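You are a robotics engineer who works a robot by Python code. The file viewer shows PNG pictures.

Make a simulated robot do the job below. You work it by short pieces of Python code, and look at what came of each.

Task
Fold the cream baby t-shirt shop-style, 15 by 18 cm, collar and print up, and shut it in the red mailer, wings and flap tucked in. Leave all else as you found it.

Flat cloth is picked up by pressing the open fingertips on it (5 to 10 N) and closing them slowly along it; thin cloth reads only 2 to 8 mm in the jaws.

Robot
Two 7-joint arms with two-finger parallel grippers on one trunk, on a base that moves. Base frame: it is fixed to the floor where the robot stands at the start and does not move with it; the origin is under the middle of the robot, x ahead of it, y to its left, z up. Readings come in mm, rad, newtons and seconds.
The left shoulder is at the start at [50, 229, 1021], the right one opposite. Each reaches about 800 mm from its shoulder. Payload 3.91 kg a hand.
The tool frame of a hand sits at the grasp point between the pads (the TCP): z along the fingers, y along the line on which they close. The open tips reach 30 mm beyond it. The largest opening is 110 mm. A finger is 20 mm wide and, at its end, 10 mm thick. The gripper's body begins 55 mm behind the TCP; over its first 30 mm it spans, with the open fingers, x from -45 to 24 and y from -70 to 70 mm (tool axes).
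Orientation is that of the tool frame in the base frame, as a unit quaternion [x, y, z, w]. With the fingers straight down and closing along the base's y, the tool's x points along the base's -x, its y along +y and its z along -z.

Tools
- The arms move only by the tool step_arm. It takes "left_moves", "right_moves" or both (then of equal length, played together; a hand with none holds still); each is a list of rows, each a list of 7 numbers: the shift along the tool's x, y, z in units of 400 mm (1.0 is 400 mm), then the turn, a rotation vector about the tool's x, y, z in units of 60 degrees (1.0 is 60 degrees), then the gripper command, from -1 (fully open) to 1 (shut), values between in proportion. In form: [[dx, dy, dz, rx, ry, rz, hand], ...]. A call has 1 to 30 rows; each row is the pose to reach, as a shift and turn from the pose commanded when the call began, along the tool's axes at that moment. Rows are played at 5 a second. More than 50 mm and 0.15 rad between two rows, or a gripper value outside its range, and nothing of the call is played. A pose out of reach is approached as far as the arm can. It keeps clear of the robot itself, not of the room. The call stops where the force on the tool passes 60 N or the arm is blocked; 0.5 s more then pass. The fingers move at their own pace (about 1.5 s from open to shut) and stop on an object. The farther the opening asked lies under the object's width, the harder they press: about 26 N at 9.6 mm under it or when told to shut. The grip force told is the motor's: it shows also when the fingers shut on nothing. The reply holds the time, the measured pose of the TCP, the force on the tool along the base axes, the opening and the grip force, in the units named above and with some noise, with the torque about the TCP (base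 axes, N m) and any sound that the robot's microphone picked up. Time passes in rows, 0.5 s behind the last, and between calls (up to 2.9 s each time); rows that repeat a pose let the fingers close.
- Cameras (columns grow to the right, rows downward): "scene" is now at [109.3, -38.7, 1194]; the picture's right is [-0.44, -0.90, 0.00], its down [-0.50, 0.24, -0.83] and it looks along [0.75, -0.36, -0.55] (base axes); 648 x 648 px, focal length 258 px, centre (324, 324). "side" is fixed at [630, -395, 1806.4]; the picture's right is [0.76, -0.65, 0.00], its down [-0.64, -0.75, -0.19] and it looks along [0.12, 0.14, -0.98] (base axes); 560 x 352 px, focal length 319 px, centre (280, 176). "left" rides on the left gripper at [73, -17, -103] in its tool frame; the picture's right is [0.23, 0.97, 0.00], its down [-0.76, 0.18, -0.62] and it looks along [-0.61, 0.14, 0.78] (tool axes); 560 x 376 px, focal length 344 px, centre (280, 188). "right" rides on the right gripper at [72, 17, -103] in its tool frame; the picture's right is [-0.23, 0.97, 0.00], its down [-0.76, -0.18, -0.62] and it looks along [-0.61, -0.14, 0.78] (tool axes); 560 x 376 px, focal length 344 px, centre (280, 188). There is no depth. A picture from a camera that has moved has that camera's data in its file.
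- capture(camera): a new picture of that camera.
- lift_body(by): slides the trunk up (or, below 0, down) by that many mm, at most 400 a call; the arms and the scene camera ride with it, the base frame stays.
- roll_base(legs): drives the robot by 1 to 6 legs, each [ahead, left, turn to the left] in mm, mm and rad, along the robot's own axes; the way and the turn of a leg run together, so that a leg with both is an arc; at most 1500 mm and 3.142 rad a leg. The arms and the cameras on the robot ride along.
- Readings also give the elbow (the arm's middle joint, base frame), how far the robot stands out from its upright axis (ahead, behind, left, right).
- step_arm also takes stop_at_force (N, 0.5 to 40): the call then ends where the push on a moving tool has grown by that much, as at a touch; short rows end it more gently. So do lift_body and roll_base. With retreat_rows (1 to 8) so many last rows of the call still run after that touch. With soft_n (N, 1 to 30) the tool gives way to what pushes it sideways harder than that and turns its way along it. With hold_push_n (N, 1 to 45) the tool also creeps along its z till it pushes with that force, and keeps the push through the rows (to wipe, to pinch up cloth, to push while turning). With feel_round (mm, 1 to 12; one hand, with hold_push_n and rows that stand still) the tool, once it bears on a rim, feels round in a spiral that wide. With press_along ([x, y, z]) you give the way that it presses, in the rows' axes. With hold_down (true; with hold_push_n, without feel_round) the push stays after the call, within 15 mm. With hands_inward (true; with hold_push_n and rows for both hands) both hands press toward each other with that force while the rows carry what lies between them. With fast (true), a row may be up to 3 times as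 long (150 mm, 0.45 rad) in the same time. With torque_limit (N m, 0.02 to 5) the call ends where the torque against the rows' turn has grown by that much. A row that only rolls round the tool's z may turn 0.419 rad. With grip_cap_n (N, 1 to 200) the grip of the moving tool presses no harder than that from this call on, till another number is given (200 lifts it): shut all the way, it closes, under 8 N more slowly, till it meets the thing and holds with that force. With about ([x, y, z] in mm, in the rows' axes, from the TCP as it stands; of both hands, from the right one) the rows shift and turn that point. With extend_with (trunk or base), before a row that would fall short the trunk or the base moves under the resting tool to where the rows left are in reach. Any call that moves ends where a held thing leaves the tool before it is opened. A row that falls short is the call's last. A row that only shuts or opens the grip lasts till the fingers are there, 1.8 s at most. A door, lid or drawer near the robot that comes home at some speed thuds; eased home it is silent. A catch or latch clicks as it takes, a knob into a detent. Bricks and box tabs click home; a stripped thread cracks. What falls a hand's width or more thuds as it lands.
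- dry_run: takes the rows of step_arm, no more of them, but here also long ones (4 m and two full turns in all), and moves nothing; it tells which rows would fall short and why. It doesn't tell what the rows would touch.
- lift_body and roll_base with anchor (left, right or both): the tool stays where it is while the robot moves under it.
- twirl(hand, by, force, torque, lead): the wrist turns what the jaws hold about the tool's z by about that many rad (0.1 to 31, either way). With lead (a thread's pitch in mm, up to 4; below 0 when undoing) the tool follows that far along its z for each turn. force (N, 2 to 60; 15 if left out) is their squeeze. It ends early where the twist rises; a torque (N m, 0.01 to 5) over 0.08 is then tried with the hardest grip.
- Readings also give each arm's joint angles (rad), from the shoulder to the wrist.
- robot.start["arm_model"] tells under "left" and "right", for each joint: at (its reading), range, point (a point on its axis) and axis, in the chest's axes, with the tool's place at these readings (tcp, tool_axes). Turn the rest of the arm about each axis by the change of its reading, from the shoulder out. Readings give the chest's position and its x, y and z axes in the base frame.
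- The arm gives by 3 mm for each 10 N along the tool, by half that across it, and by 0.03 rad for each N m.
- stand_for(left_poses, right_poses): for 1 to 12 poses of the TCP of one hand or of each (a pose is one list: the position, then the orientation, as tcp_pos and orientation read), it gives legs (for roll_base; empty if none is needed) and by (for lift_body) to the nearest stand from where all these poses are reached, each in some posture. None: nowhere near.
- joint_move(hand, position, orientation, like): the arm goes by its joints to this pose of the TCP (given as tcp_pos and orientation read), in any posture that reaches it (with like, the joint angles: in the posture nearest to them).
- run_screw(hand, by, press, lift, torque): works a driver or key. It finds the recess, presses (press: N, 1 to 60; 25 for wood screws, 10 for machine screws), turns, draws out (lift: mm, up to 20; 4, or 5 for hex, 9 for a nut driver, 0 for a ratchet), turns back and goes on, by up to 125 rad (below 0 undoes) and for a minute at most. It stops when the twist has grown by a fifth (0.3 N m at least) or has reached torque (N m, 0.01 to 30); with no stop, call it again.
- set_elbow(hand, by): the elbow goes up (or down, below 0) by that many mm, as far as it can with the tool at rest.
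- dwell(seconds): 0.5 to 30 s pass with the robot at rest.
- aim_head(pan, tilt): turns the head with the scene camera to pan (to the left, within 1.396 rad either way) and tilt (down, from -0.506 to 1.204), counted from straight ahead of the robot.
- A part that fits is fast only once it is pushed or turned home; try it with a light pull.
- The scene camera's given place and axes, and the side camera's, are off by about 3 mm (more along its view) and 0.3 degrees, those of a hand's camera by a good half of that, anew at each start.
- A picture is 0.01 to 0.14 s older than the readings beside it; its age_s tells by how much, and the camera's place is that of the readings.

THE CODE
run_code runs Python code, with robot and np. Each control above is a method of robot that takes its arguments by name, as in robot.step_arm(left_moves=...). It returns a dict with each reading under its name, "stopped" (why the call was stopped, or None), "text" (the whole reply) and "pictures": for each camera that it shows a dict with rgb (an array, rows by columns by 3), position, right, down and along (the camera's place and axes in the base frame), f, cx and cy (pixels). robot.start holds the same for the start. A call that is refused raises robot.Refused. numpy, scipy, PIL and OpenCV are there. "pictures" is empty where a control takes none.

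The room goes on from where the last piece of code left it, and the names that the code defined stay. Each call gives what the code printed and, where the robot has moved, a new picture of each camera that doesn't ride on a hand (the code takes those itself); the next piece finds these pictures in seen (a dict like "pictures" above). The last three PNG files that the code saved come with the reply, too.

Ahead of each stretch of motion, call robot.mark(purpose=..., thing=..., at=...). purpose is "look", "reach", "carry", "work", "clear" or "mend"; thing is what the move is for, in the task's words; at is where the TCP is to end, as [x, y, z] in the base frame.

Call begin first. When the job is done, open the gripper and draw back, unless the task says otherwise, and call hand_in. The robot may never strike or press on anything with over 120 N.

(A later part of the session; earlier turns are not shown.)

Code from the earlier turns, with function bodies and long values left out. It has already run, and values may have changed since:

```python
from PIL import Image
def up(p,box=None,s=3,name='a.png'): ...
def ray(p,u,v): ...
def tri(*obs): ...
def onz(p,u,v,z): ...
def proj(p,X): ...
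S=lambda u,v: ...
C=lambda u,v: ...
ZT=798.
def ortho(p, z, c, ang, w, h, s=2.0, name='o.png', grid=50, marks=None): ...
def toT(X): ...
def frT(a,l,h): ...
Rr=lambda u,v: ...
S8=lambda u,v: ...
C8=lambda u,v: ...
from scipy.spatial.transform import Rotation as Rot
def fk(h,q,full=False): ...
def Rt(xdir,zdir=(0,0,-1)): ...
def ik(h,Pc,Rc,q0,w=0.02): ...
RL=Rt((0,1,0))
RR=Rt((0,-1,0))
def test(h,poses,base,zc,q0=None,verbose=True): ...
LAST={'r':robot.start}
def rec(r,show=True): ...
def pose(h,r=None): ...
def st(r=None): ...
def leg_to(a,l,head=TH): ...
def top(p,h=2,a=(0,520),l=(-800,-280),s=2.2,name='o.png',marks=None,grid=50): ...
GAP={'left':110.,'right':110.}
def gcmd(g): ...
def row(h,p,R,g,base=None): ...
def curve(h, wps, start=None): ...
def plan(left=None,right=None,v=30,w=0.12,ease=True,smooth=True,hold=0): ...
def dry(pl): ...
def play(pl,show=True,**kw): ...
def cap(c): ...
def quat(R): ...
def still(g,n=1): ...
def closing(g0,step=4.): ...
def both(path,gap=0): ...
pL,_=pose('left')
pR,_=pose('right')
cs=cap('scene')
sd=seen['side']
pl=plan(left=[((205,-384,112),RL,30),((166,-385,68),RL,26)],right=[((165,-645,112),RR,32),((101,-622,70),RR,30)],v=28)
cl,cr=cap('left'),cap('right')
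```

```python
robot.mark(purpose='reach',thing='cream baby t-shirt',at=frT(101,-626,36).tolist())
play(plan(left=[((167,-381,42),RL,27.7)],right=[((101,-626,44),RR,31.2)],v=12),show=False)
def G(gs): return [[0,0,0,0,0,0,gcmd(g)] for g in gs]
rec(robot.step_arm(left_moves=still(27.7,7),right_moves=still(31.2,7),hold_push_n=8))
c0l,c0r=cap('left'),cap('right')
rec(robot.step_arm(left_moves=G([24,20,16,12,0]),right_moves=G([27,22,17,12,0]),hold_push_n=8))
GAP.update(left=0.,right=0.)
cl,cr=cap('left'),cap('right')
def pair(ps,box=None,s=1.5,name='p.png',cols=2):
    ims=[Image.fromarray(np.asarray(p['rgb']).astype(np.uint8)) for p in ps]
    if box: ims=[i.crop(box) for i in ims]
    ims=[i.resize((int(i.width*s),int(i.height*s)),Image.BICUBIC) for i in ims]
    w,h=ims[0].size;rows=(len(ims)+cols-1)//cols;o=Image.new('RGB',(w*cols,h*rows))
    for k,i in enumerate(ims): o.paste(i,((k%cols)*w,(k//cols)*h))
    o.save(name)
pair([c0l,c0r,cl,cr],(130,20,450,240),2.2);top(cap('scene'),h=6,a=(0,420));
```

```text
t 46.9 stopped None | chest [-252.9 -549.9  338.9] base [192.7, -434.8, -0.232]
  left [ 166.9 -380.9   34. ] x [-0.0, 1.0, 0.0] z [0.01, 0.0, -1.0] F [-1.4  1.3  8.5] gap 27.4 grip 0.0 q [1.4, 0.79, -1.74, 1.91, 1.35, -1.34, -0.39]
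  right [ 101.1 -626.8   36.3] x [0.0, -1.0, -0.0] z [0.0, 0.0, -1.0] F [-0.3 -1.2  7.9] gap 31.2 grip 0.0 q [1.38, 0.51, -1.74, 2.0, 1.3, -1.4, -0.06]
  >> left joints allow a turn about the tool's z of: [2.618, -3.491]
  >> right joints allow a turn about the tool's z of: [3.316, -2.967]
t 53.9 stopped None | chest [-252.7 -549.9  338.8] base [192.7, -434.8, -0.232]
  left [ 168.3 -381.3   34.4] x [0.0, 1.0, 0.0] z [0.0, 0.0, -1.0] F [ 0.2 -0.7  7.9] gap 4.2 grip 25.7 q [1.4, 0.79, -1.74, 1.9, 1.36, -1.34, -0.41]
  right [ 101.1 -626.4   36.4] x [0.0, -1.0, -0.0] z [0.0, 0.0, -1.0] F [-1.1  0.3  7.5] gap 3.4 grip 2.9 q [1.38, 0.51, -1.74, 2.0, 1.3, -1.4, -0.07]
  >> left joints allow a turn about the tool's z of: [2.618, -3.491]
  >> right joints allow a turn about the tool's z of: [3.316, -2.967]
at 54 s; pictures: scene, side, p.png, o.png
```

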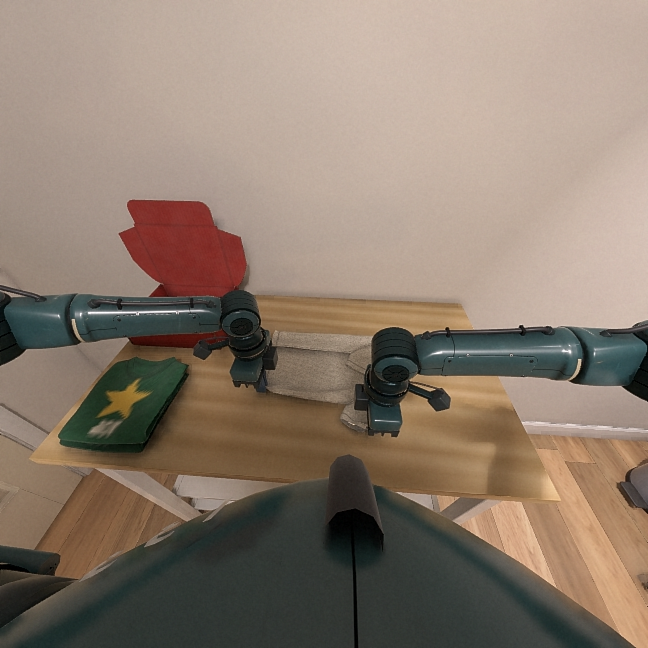

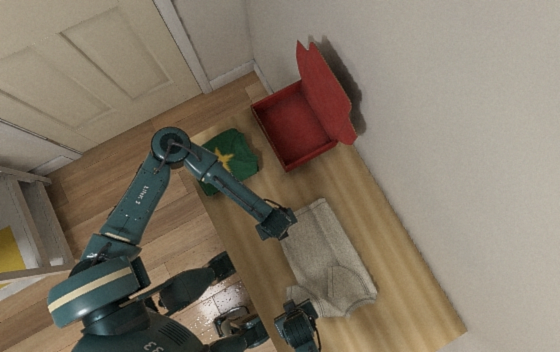

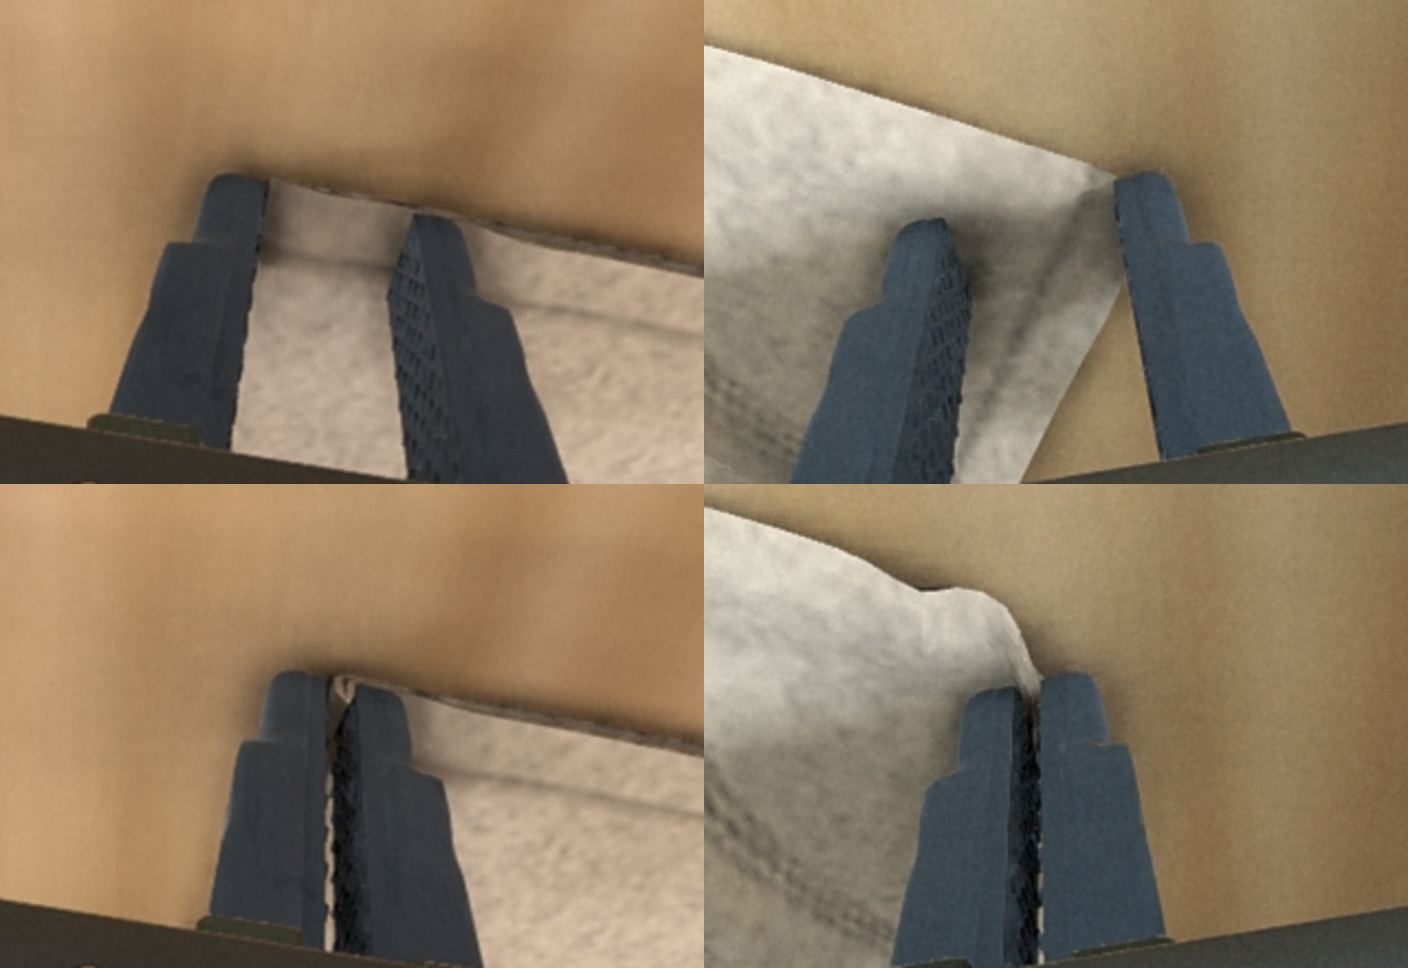

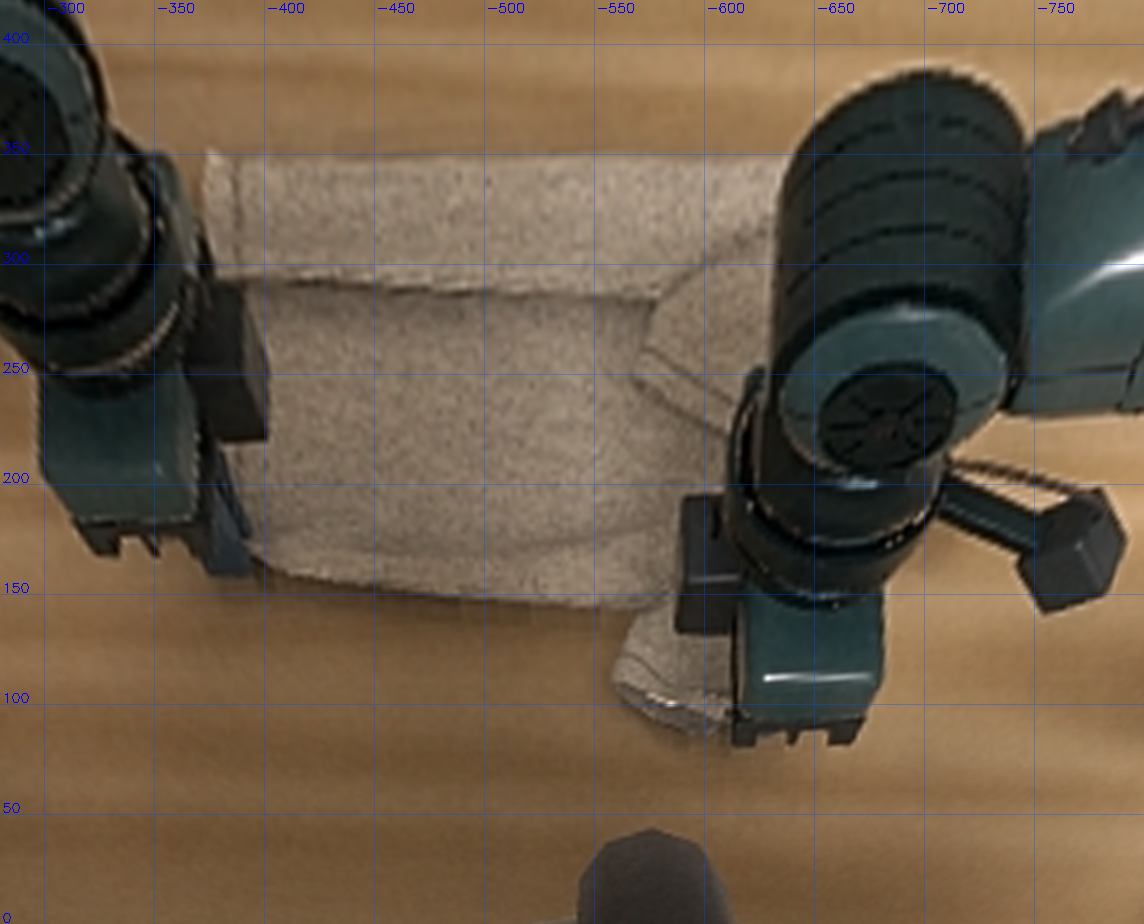

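```python
def Rtilt(R,deg,axis=(0,1,0)): return Rot.from_rotvec(np.radians(deg)*np.array(axis,float)).as_matrix()@R
def tcp(tip,R): return np.array(tip,float)-30*R[:,2]
print(Rtilt(RL,45)[:,2])   # should point to the near side
Lw=[];Rw=[]
for f in np.linspace(0,1,9)[1:]:
    ph=np.pi*f
    Rl=Rtilt(RL,45*f);Rr_=Rtilt(RR,20*f)
    al=168.3+(206-168.3)*(1-np.cos(ph))/2;hl=4.4+18*f+13*np.sin(ph)
    ar=101+(292-101)*(1-np.cos(ph))/2;hr=6.4+20*f+62*np.sin(ph)
    Lw.append((tcp((al,-381.3,hl),Rl),Rl,0));Rw.append((tcp((ar,-626.5,hr),Rr_),Rr_,0))
pl=plan(left=Lw,right=Rw,v=14);dry(pl)
robot.mark(purpose='work',thing='cream baby t-shirt',at=frT(*Rw[-1][0]).tolist())
play(pl)
cl,cr=cap('left'),cap('right');pair([cl,cr],None,1.3);top(cap('scene'),h=8,a=(120,400),l=(-760,-340),s=3,name='o1.png');top(cap('side'),h=8,a=(120,400),l=(-760,-340),s=3,name='o2.png');
```

```text
[-0.7  0.  -0.7]
dry: 22 rows; every row is in reach
t 58.8 stopped None | chest [-252.  -549.4  338.7] base [192.7, -434.9, -0.232]
  left [ 226.  -381.    39.1] x [0.0, 1.0, -0.0] z [-0.71, 0.0, -0.7] F [ 0.  -0.1 -0.1] gap 3.8 grip 25.5 q [1.32, 0.27, -1.67, 0.71, 1.9, -1.98, -1.06]
  right [ 301.7 -627.1   50.4] x [-0.0, -1.0, 0.0] z [-0.34, 0.0, -0.94] F [0.3 0.8 0.7] gap 2.3 grip 26.1 q [1.39, -0.07, -1.6, 0.43, 1.67, -1.71, -1.09]
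  >> left joints allow a turn about the tool's z of: [1.92, -4.189]
  >> right joints allow a turn about the tool's z of: [4.014, -1.92]
at 59 s; pictures: scene, side, p.png, o1.png, o2.png
```

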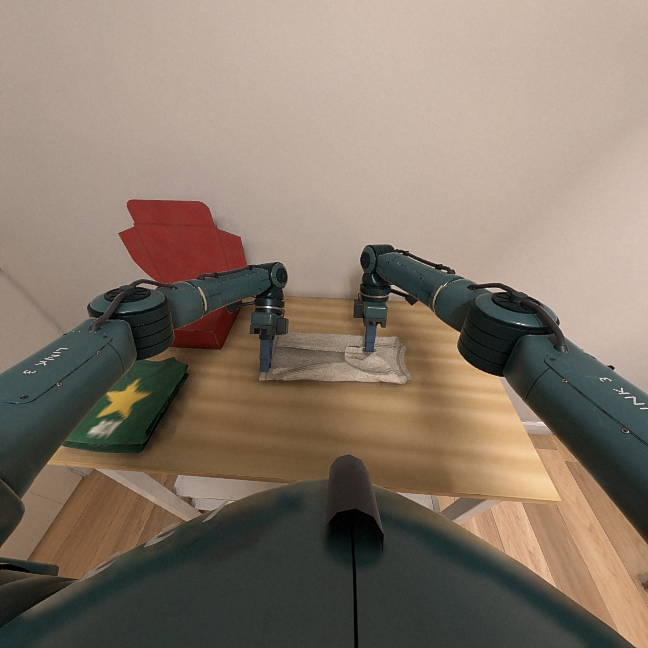

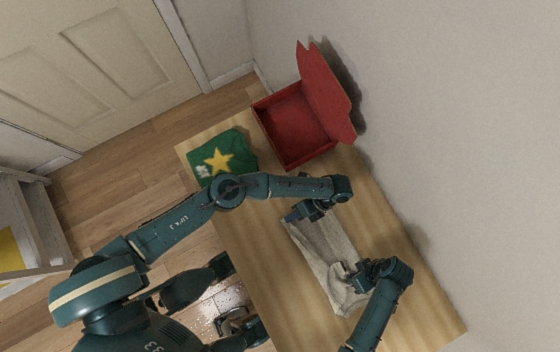

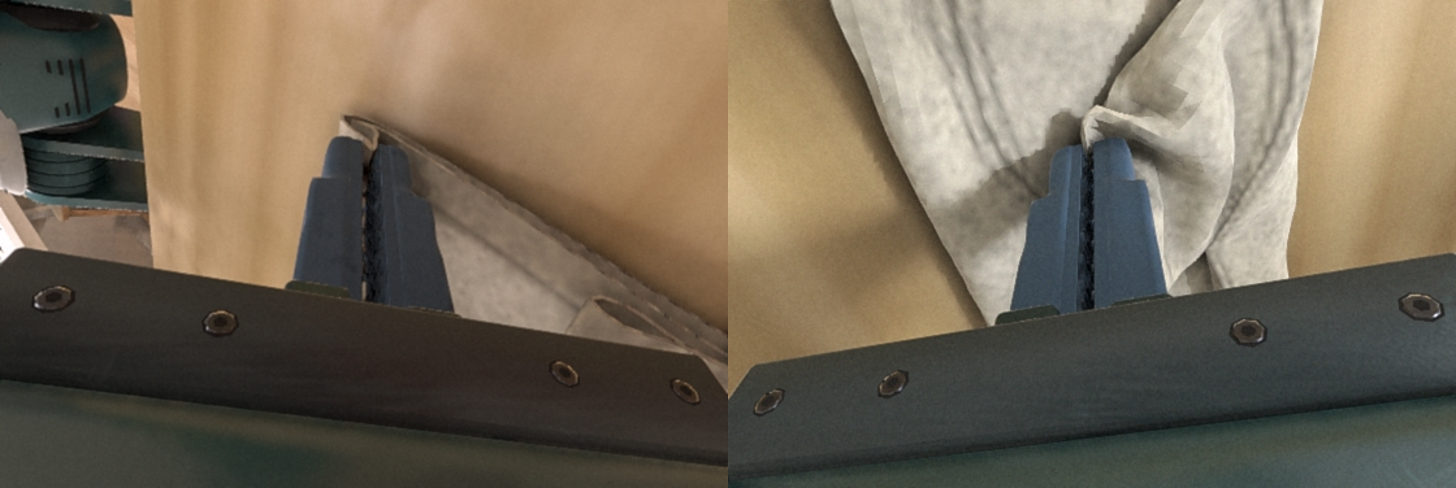

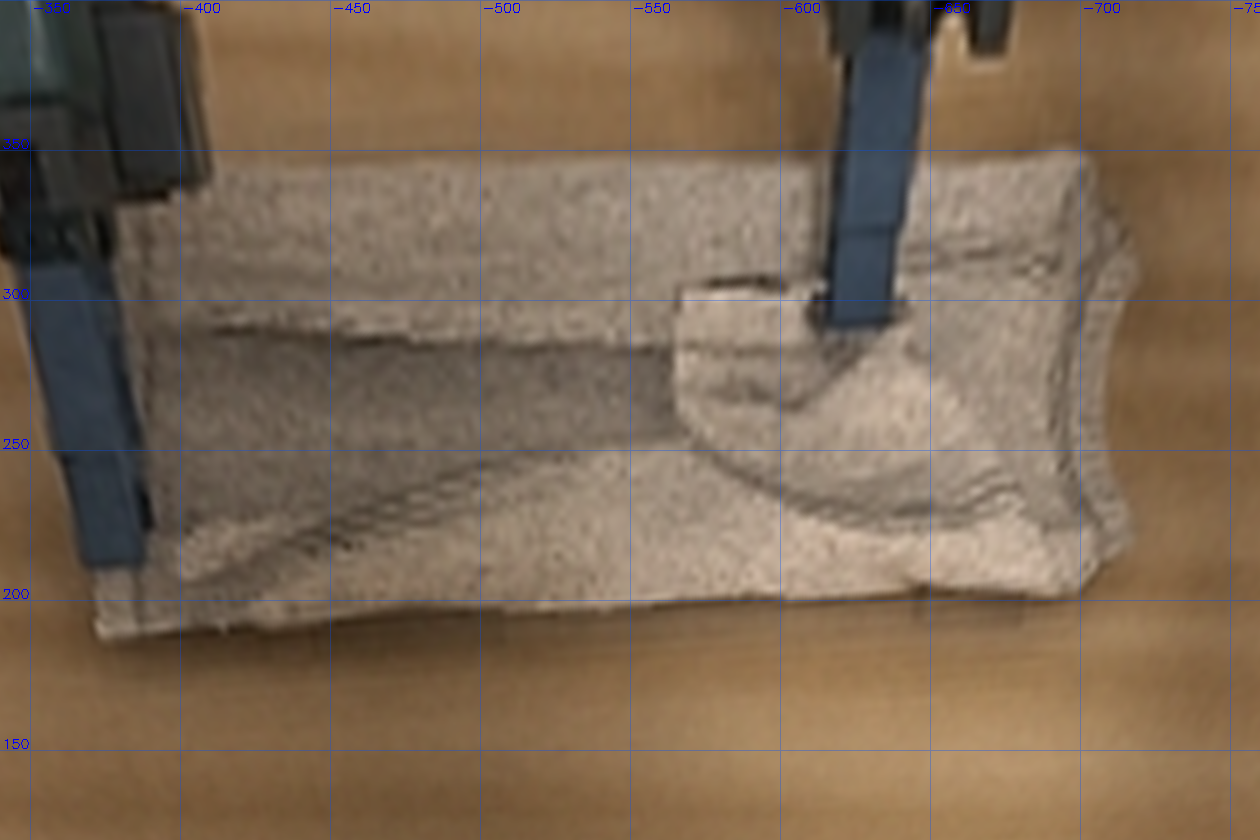

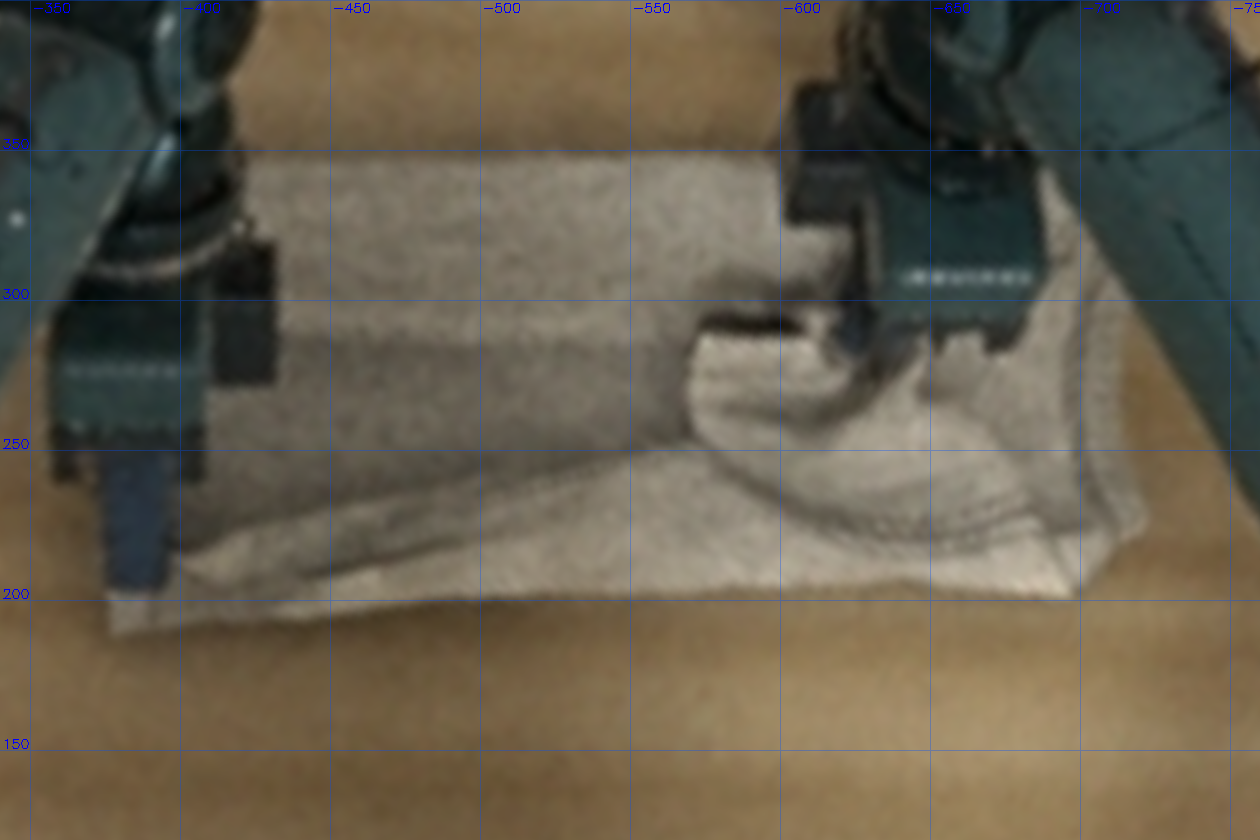

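```python
def seq(R0,l,items):
    out=[]
    for a,h,t,g in items:
        R=Rtilt(R0,t);out.append((tcp((a,l,h),R),R,g))
    return out
pl={'left':seq(RL,-381.3,[(210,19,44,0),(216,20,43,0)]),'right':seq(RR,-626.5,[(289,23,19,0),(286,24,18,0)])}
robot.mark(purpose='work',thing='cream baby t-shirt',at=frT(*pl['right'][-1][0]).tolist())
play(pl,show=False)
robot.mark(purpose='clear',thing='cream baby t-shirt',at=frT(290,-650,125).tolist())
pl={'left':seq(RL,-381.3,[(216,21,41,10),(218,22,38,18),(224,23,33,20),(233,23,27,20),(244,23,20,20),(256,25,13,20),(268,33,7,22),(276,50,2,26),(280,72,0,30),(280,92,0,30)]),
    'right':seq(RR,-626.5,[(286,25,17,10),(288,26,15,20),(293,27,12,24),(301,28,8,24),(311,29,4,24),(321,32,1,24),(329,42,0,24),(331,58,0,26),(326,78,0,30),(318,95,0,30)])}
dry(pl);play(pl)
cl,cr=cap('left'),cap('right');pair([cl,cr],None,1.3);top(cap('scene'),h=8,a=(120,400),l=(-760,-340),s=3,name='o1.png');top(cap('side'),h=8,a=(120,400),l=(-760,-340),s=3,name='o2.png');
```

```text
dry: 10 rows; every row is in reach
t 62.1 stopped None | chest [-251.8 -549.5  338.8] base [192.7, -434.8, -0.232]
  left [ 280.3 -381.2  121.9] x [-0.0, 1.0, 0.0] z [0.0, 0.0, -1.0] F [ 0.1  0.  -0.1] gap 30.0 grip 0.1 q [1.59, 0.61, -1.69, 1.46, 1.6, -1.47, -0.7]
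  right [ 317.7 -626.3  124.8] x [-0.0, -1.0, -0.0] z [-0.0, 0.0, -1.0] F [-0.5  0.2  0.3] gap 30.4 grip 0.1 q [1.55, 0.21, -1.62, 1.05, 1.58, -1.52, -0.75]
  >> left joints allow a turn about the tool's z of: [2.269, -3.665]
  >> right joints allow a turn about the tool's z of: [3.665, -2.094]
at 62 s; pictures: scene, side, p.png, o1.png, o2.png
```

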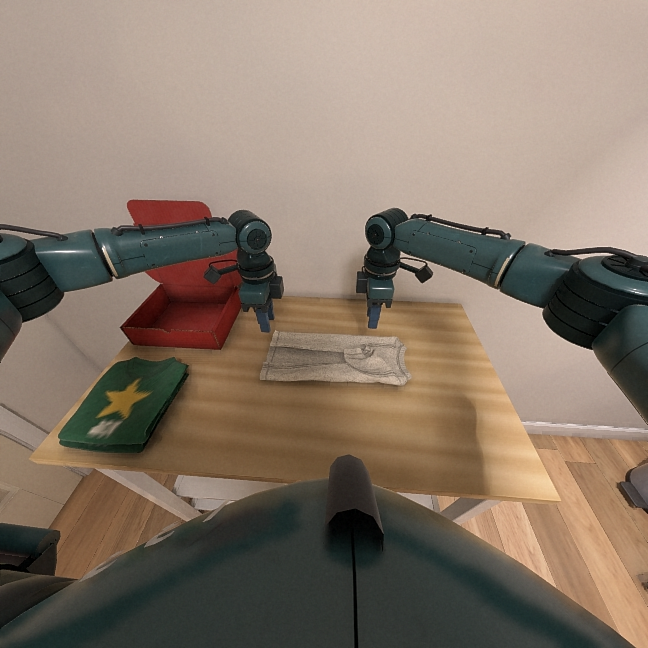

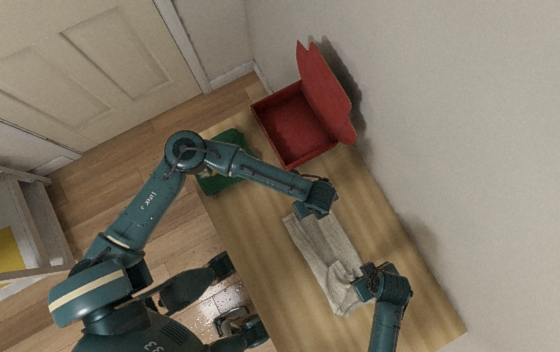

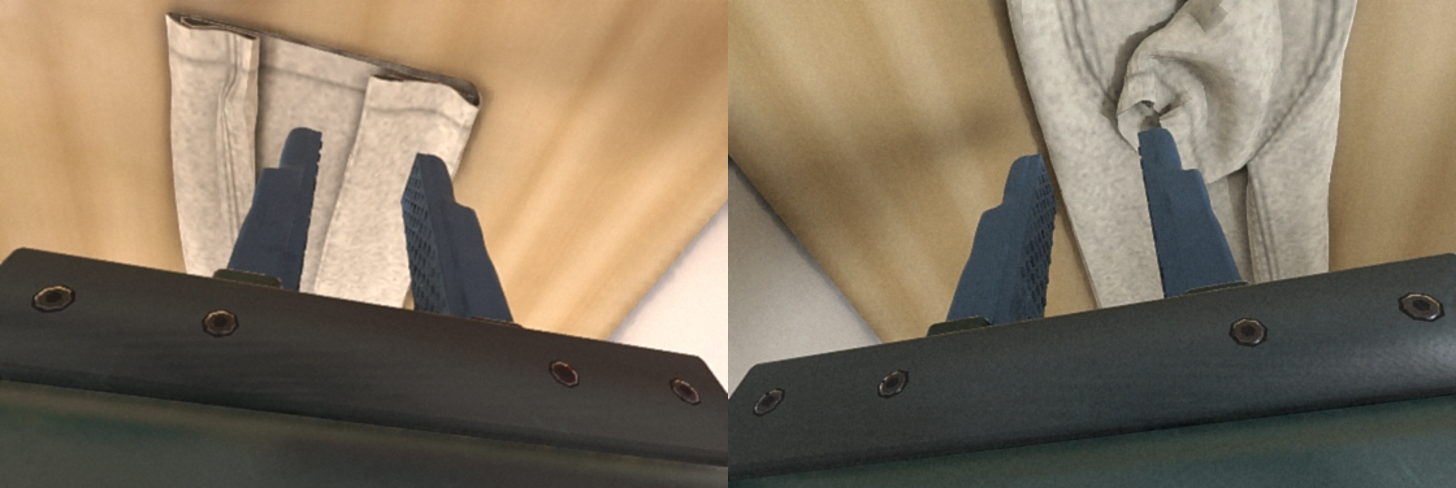

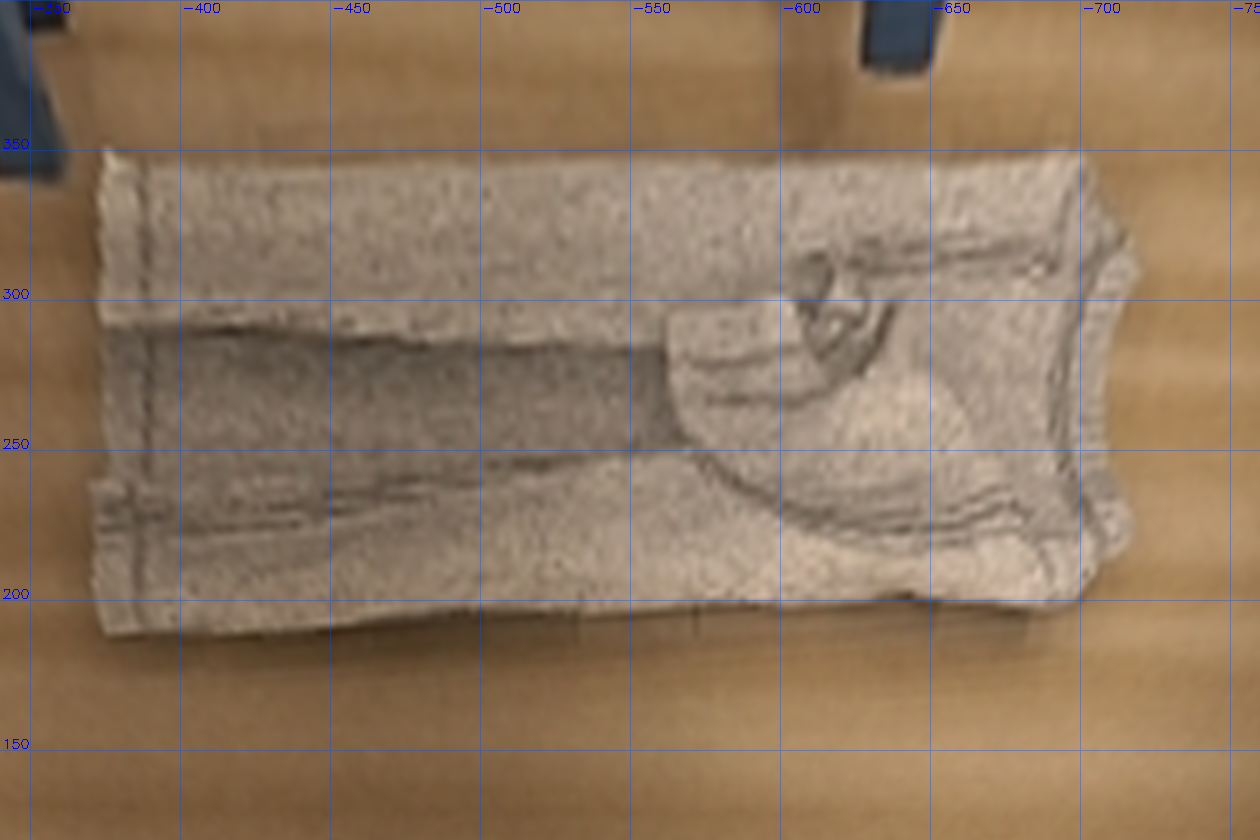

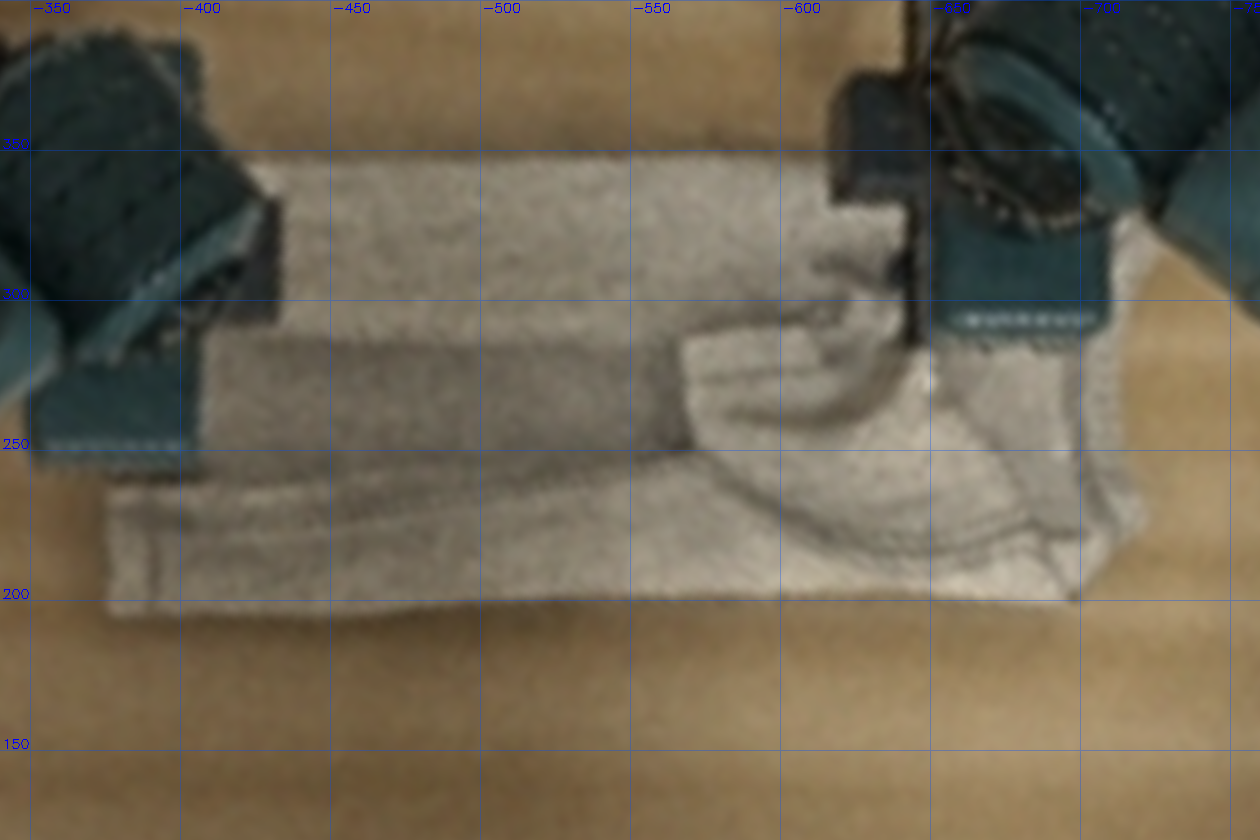

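```python
up(cr,(180,0,520,240),4,'r.png');up(seen['scene'],(325,322,420,395),12,'c.png')
top(cr,h=20,a=(170,380),l=(-700,-520),s=5,name='o2.png',grid=20);
```

```text
at 62 s; pictures: r.png, c.png, o2.png
```

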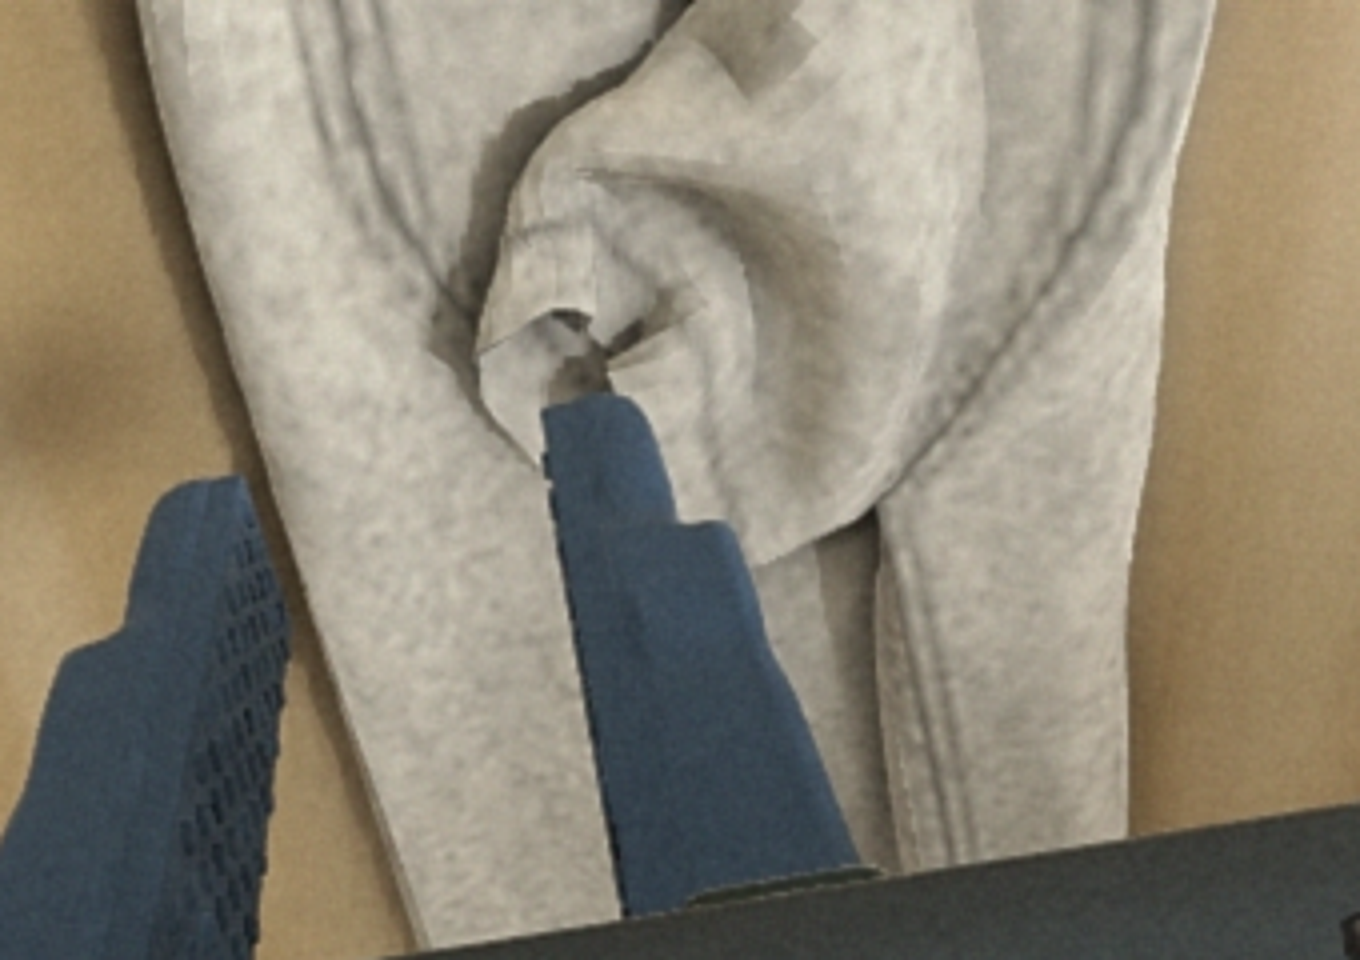

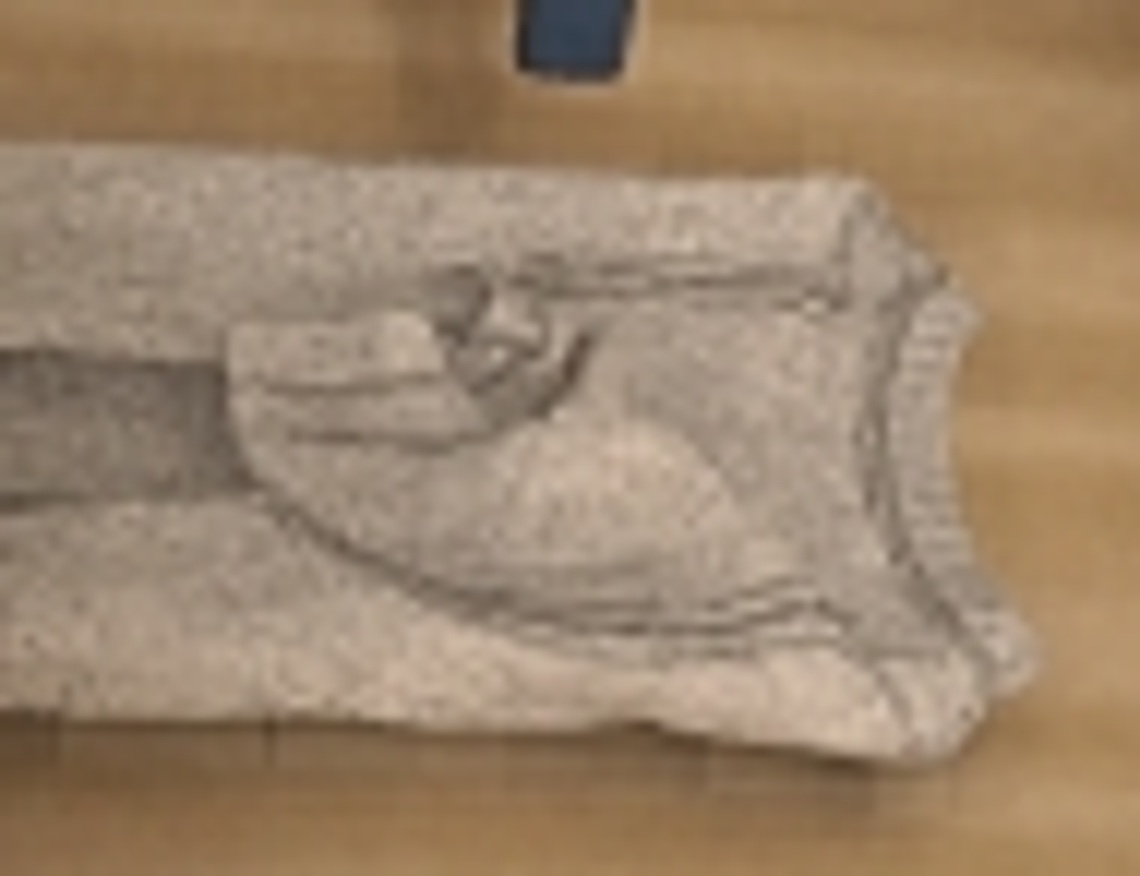

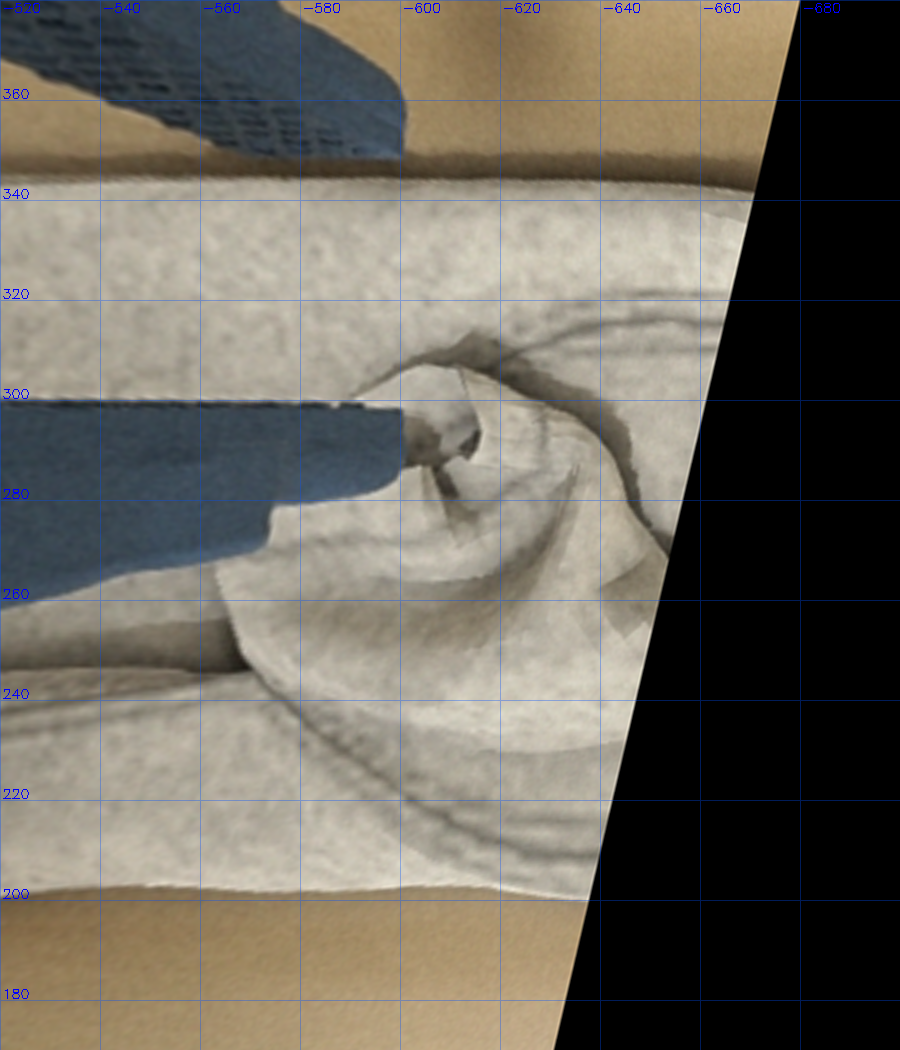

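```python
def ikT(h,p,R,base,zc,q0):
    Rb=Rot.from_rotvec([0,0,base[2]]).as_matrix()
    Pc=Rb.T@np.array([p[0]-base[0],p[1]-base[1],p[2]+ZT-zc])
    return ik(h,Pc,Rb.T@R,q0)
RF=Rt((1,0,0));RN=Rt((-1,0,0))
def Rhem(R0,beta,gam):   # beta: lean of the hand toward the robot; gam: lean of the hand to the right
    return Rtilt(Rtilt(R0,-beta),gam,(1,0,0))
print(Rhem(RN,16,0)[:,2],Rhem(RN,0,25)[:,2])
def evalstand(base,zc,poses):
    out=[]
    for h,L in poses.items():
        q=np.array([1.45,0.6,-1.7,1.5,1.45,-1.4,-1.5 if L[0][1][0,0]>0.5 else 1.0])
        for p,R in L:
            q,e,er,mg=ikT(h,p,R,base,zc,q);out.append((e+100*er,mg,q[3]))
    o=np.array(out);return round(float(o[:,0].max()),1),round(float(o[:,1].min()),2),np.round(o[:,2],2).tolist()
def hemposes(bl,br,gam):
    P={'left':[],'right':[]}
    for l,h,g in ((-395,6,0),(-540,110,gam/2),(-650,35,gam)):
        R=Rhem(RF,bl,g);P['left'].append((tcp((316,l,h),R),R))
        R=Rhem(RN,br,g);P['right'].append((tcp((217,l,h),R),R))
    return P
for base in [(-252,-550,0),(-210,-620,0),(-200,-660,0),(-220,-560,-0.3),(-200,-560,-0.3),(-220,-520,-0.4),(-200,-500,-0.5)]:
    print(base,evalstand(base,1140,hemposes(0,16,25)))
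print(LAST['r']['stands out'])
print('chest front',toT(onz(seen['scene'],348,457,1150)))
```

```text
[ 0.3  0.  -1. ] [ 0.   0.4 -0.9]
(-252, -550, 0) (60.3, 0.0, [1.13, 0.74, 0.51, 1.11, 1.81, 1.94])
(-210, -620, 0) (15.6, 0.0, [1.41, 1.27, 0.49, 1.04, 1.79, 2.04])
(-200, -660, 0) (45.3, 0.0, [1.46, 1.4, 0.86, 1.08, 1.7, 2.01])
(-220, -560, -0.3) (45.4, 0.0, [1.68, 1.46, 0.76, 1.19, 1.63, 1.77])
(-200, -560, -0.3) (40.5, 0.0, [1.76, 1.55, 0.89, 1.25, 1.71, 1.86])
(-220, -520, -0.4) (39.6, 0.0, [1.75, 1.48, 0.7, 1.23, 1.61, 1.69])
(-200, -500, -0.5) (41.6, 0.0, [1.9, 1.62, 0.91, 1.32, 1.64, 1.68])
[630.0, 300.0, 450.0, 340.0]
chest front [ -86.9 -553.   352. ]
at 62 s; pictures: none, as the robot has not moved
```

```python
def show(base,zc,poses):
    print('base',base)
    for h,L in poses.items():
        q=np.array([1.45,0.6,-1.7,1.5,1.45,-1.4,-1.5 if L[0][1][0,0]>0.5 else 1.0])
        for p,R in L:
            q,e,er,mg=ikT(h,p,R,base,zc,q);print(' ',h,p,np.round(q,2).tolist(),round(e,1),round(er,3),round(mg,2))
show((-210,-620,0),1140,hemposes(0,16,25))
show((-220,-560,-0.3),1140,hemposes(0,16,25))
show((-210,-580,0),1140,hemposes(4,20,10))
```

```text
base (-210, -620, 0)
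  left [ 316. -395.   36.] [1.4, 0.68, -1.68, 1.41, 1.47, -1.34, -2.39] 0.0 0.0 0.61
  left [ 316.  -546.5  139.3] [1.73, 0.2, -1.88, 1.27, 1.69, -1.54, -2.11] 0.0 0.0 0.46
  left [ 316.  -662.7   62.2] [1.4, -0.39, -1.73, 0.49, 1.3, -1.72, -2.25] 0.1 0.0 0.01
  right [ 208.7 -395.    34.8] [1.19, -0.4, -1.57, 1.04, 0.92, -1.44, 1.47] 10.6 0.05 0.0
  right [ 208.7 -546.2  138.2] [1.55, 0.18, -1.63, 1.79, 1.24, -1.32, 1.69] 0.0 0.0 0.58
  right [ 208.7 -662.2   61.1] [1.14, 0.68, -1.48, 2.04, 0.99, -1.09, 1.46] 0.0 0.0 0.48
base (-220, -560, -0.3)
  left [ 316. -395.   36.] [1.34, 1.02, -1.63, 1.68, 1.42, -1.33, -2.16] 0.0 0.0 0.68
  left [ 316.  -546.5  139.3] [1.75, 0.48, -1.9, 1.46, 1.69, -1.55, -1.9] 0.0 0.0 0.45
  left [ 316.  -662.7   62.2] [1.5, -0.09, -1.93, 0.76, 1.6, -1.68, -2.0] 0.0 0.0 0.31
  right [ 208.7 -395.    34.8] [1.11, -0.4, -1.57, 1.19, 0.84, -1.36, 1.3] 31.1 0.143 0.0
  right [ 208.7 -546.2  138.2] [1.5, 0.02, -1.58, 1.63, 1.28, -1.29, 1.38] 0.0 0.0 0.42
  right [ 208.7 -662.2   61.1] [1.17, 0.45, -1.46, 1.77, 1.19, -1.07, 1.07] 0.0 0.0 0.74
base (-210, -580, 0)
  left [ 313.9 -395.    35.9] [1.39, 0.63, -1.68, 1.48, 1.39, -1.3, -2.26] 0.0 0.0 0.7
  left [ 313.9 -542.6  139.8] [1.68, 0.21, -1.78, 1.32, 1.62, -1.46, -2.04] 0.0 0.0 0.55
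  left [ 313.9 -655.2   64.5] [1.43, -0.24, -1.69, 0.79, 1.39, -1.53, -2.09] 0.0 0.0 0.17
  right [ 206.7 -395.    34.2] [1.21, -0.32, -1.62, 1.19, 0.88, -1.49, 1.55] 0.0 0.0 0.08
  right [ 206.7 -542.5  138.1] [1.65, 0.21, -1.73, 1.87, 1.24, -1.37, 1.73] 0.0 0.0 0.61
  right [ 206.7 -654.9   62.8] [1.3, 0.65, -1.64, 2.09, 0.93, -1.28, 1.56] 0.0 0.0 0.43
at 62 s; pictures: none, as the robot has not moved
```

```python
robot.mark(purpose='mend',thing='cream baby t-shirt sleeve',at=frT(285,-620,45).tolist())
play(plan(right=[((256,-621,85),RR,8),((243,-620,45),RR,6)],v=18,hold=1))
pl={'right':[(np.array([243+(g-6)/2,-620,45.]),RR,g) for g in (14,24,34,44,54,64,74,84,90)]}
play(pl)
cr=cap('right');up(cr,None,2,'r.png');top(cap('scene'),h=8,a=(120,400),l=(-760,-340),s=3,name='o1.png');
```

```text
t 64.2 stopped None | chest [-252.3 -549.6  337.9] base [192.7, -434.9, -0.232]
  left [ 280.  -381.6  122.1] x [-0.0, 1.0, 0.0] z [0.0, 0.0, -1.0] F [-0.   0.1 -0.3] gap 30.0 grip 0.1 q [1.59, 0.61, -1.68, 1.46, 1.6, -1.47, -0.7]
  right [ 242.7 -620.4   45.5] x [0.0, -1.0, 0.0] z [0.0, -0.0, -1.0] F [-0.4  0.2  0.9] gap 6.5 grip 0.1 q [1.43, 0.34, -1.7, 1.42, 1.46, -1.39, -0.49]
  >> right joints allow a turn about the tool's z of: [3.491, -2.443]
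t 66.4 stopped None | chest [-252.3 -549.6  337.8] base [192.7, -434.9, -0.232]
  left [ 279.9 -381.6  122.1] x [-0.0, 1.0, 0.0] z [0.0, 0.0, -1.0] F [ 0.   0.  -0.2] gap 30.0 grip 0.1 q [1.59, 0.61, -1.68, 1.46, 1.6, -1.47, -0.7]
  right [ 284.6 -619.4   44.8] x [0.0, -1.0, -0.0] z [-0.0, 0.0, -1.0] F [-1.1 -0.3  0.3] gap 90.1 grip 0.1 q [1.42, 0.25, -1.67, 1.18, 1.49, -1.39, -0.65]
  >> right joints allow a turn about the tool's z of: [3.665, -2.269]
at 66 s; pictures: scene, side, r.png, o1.png
```

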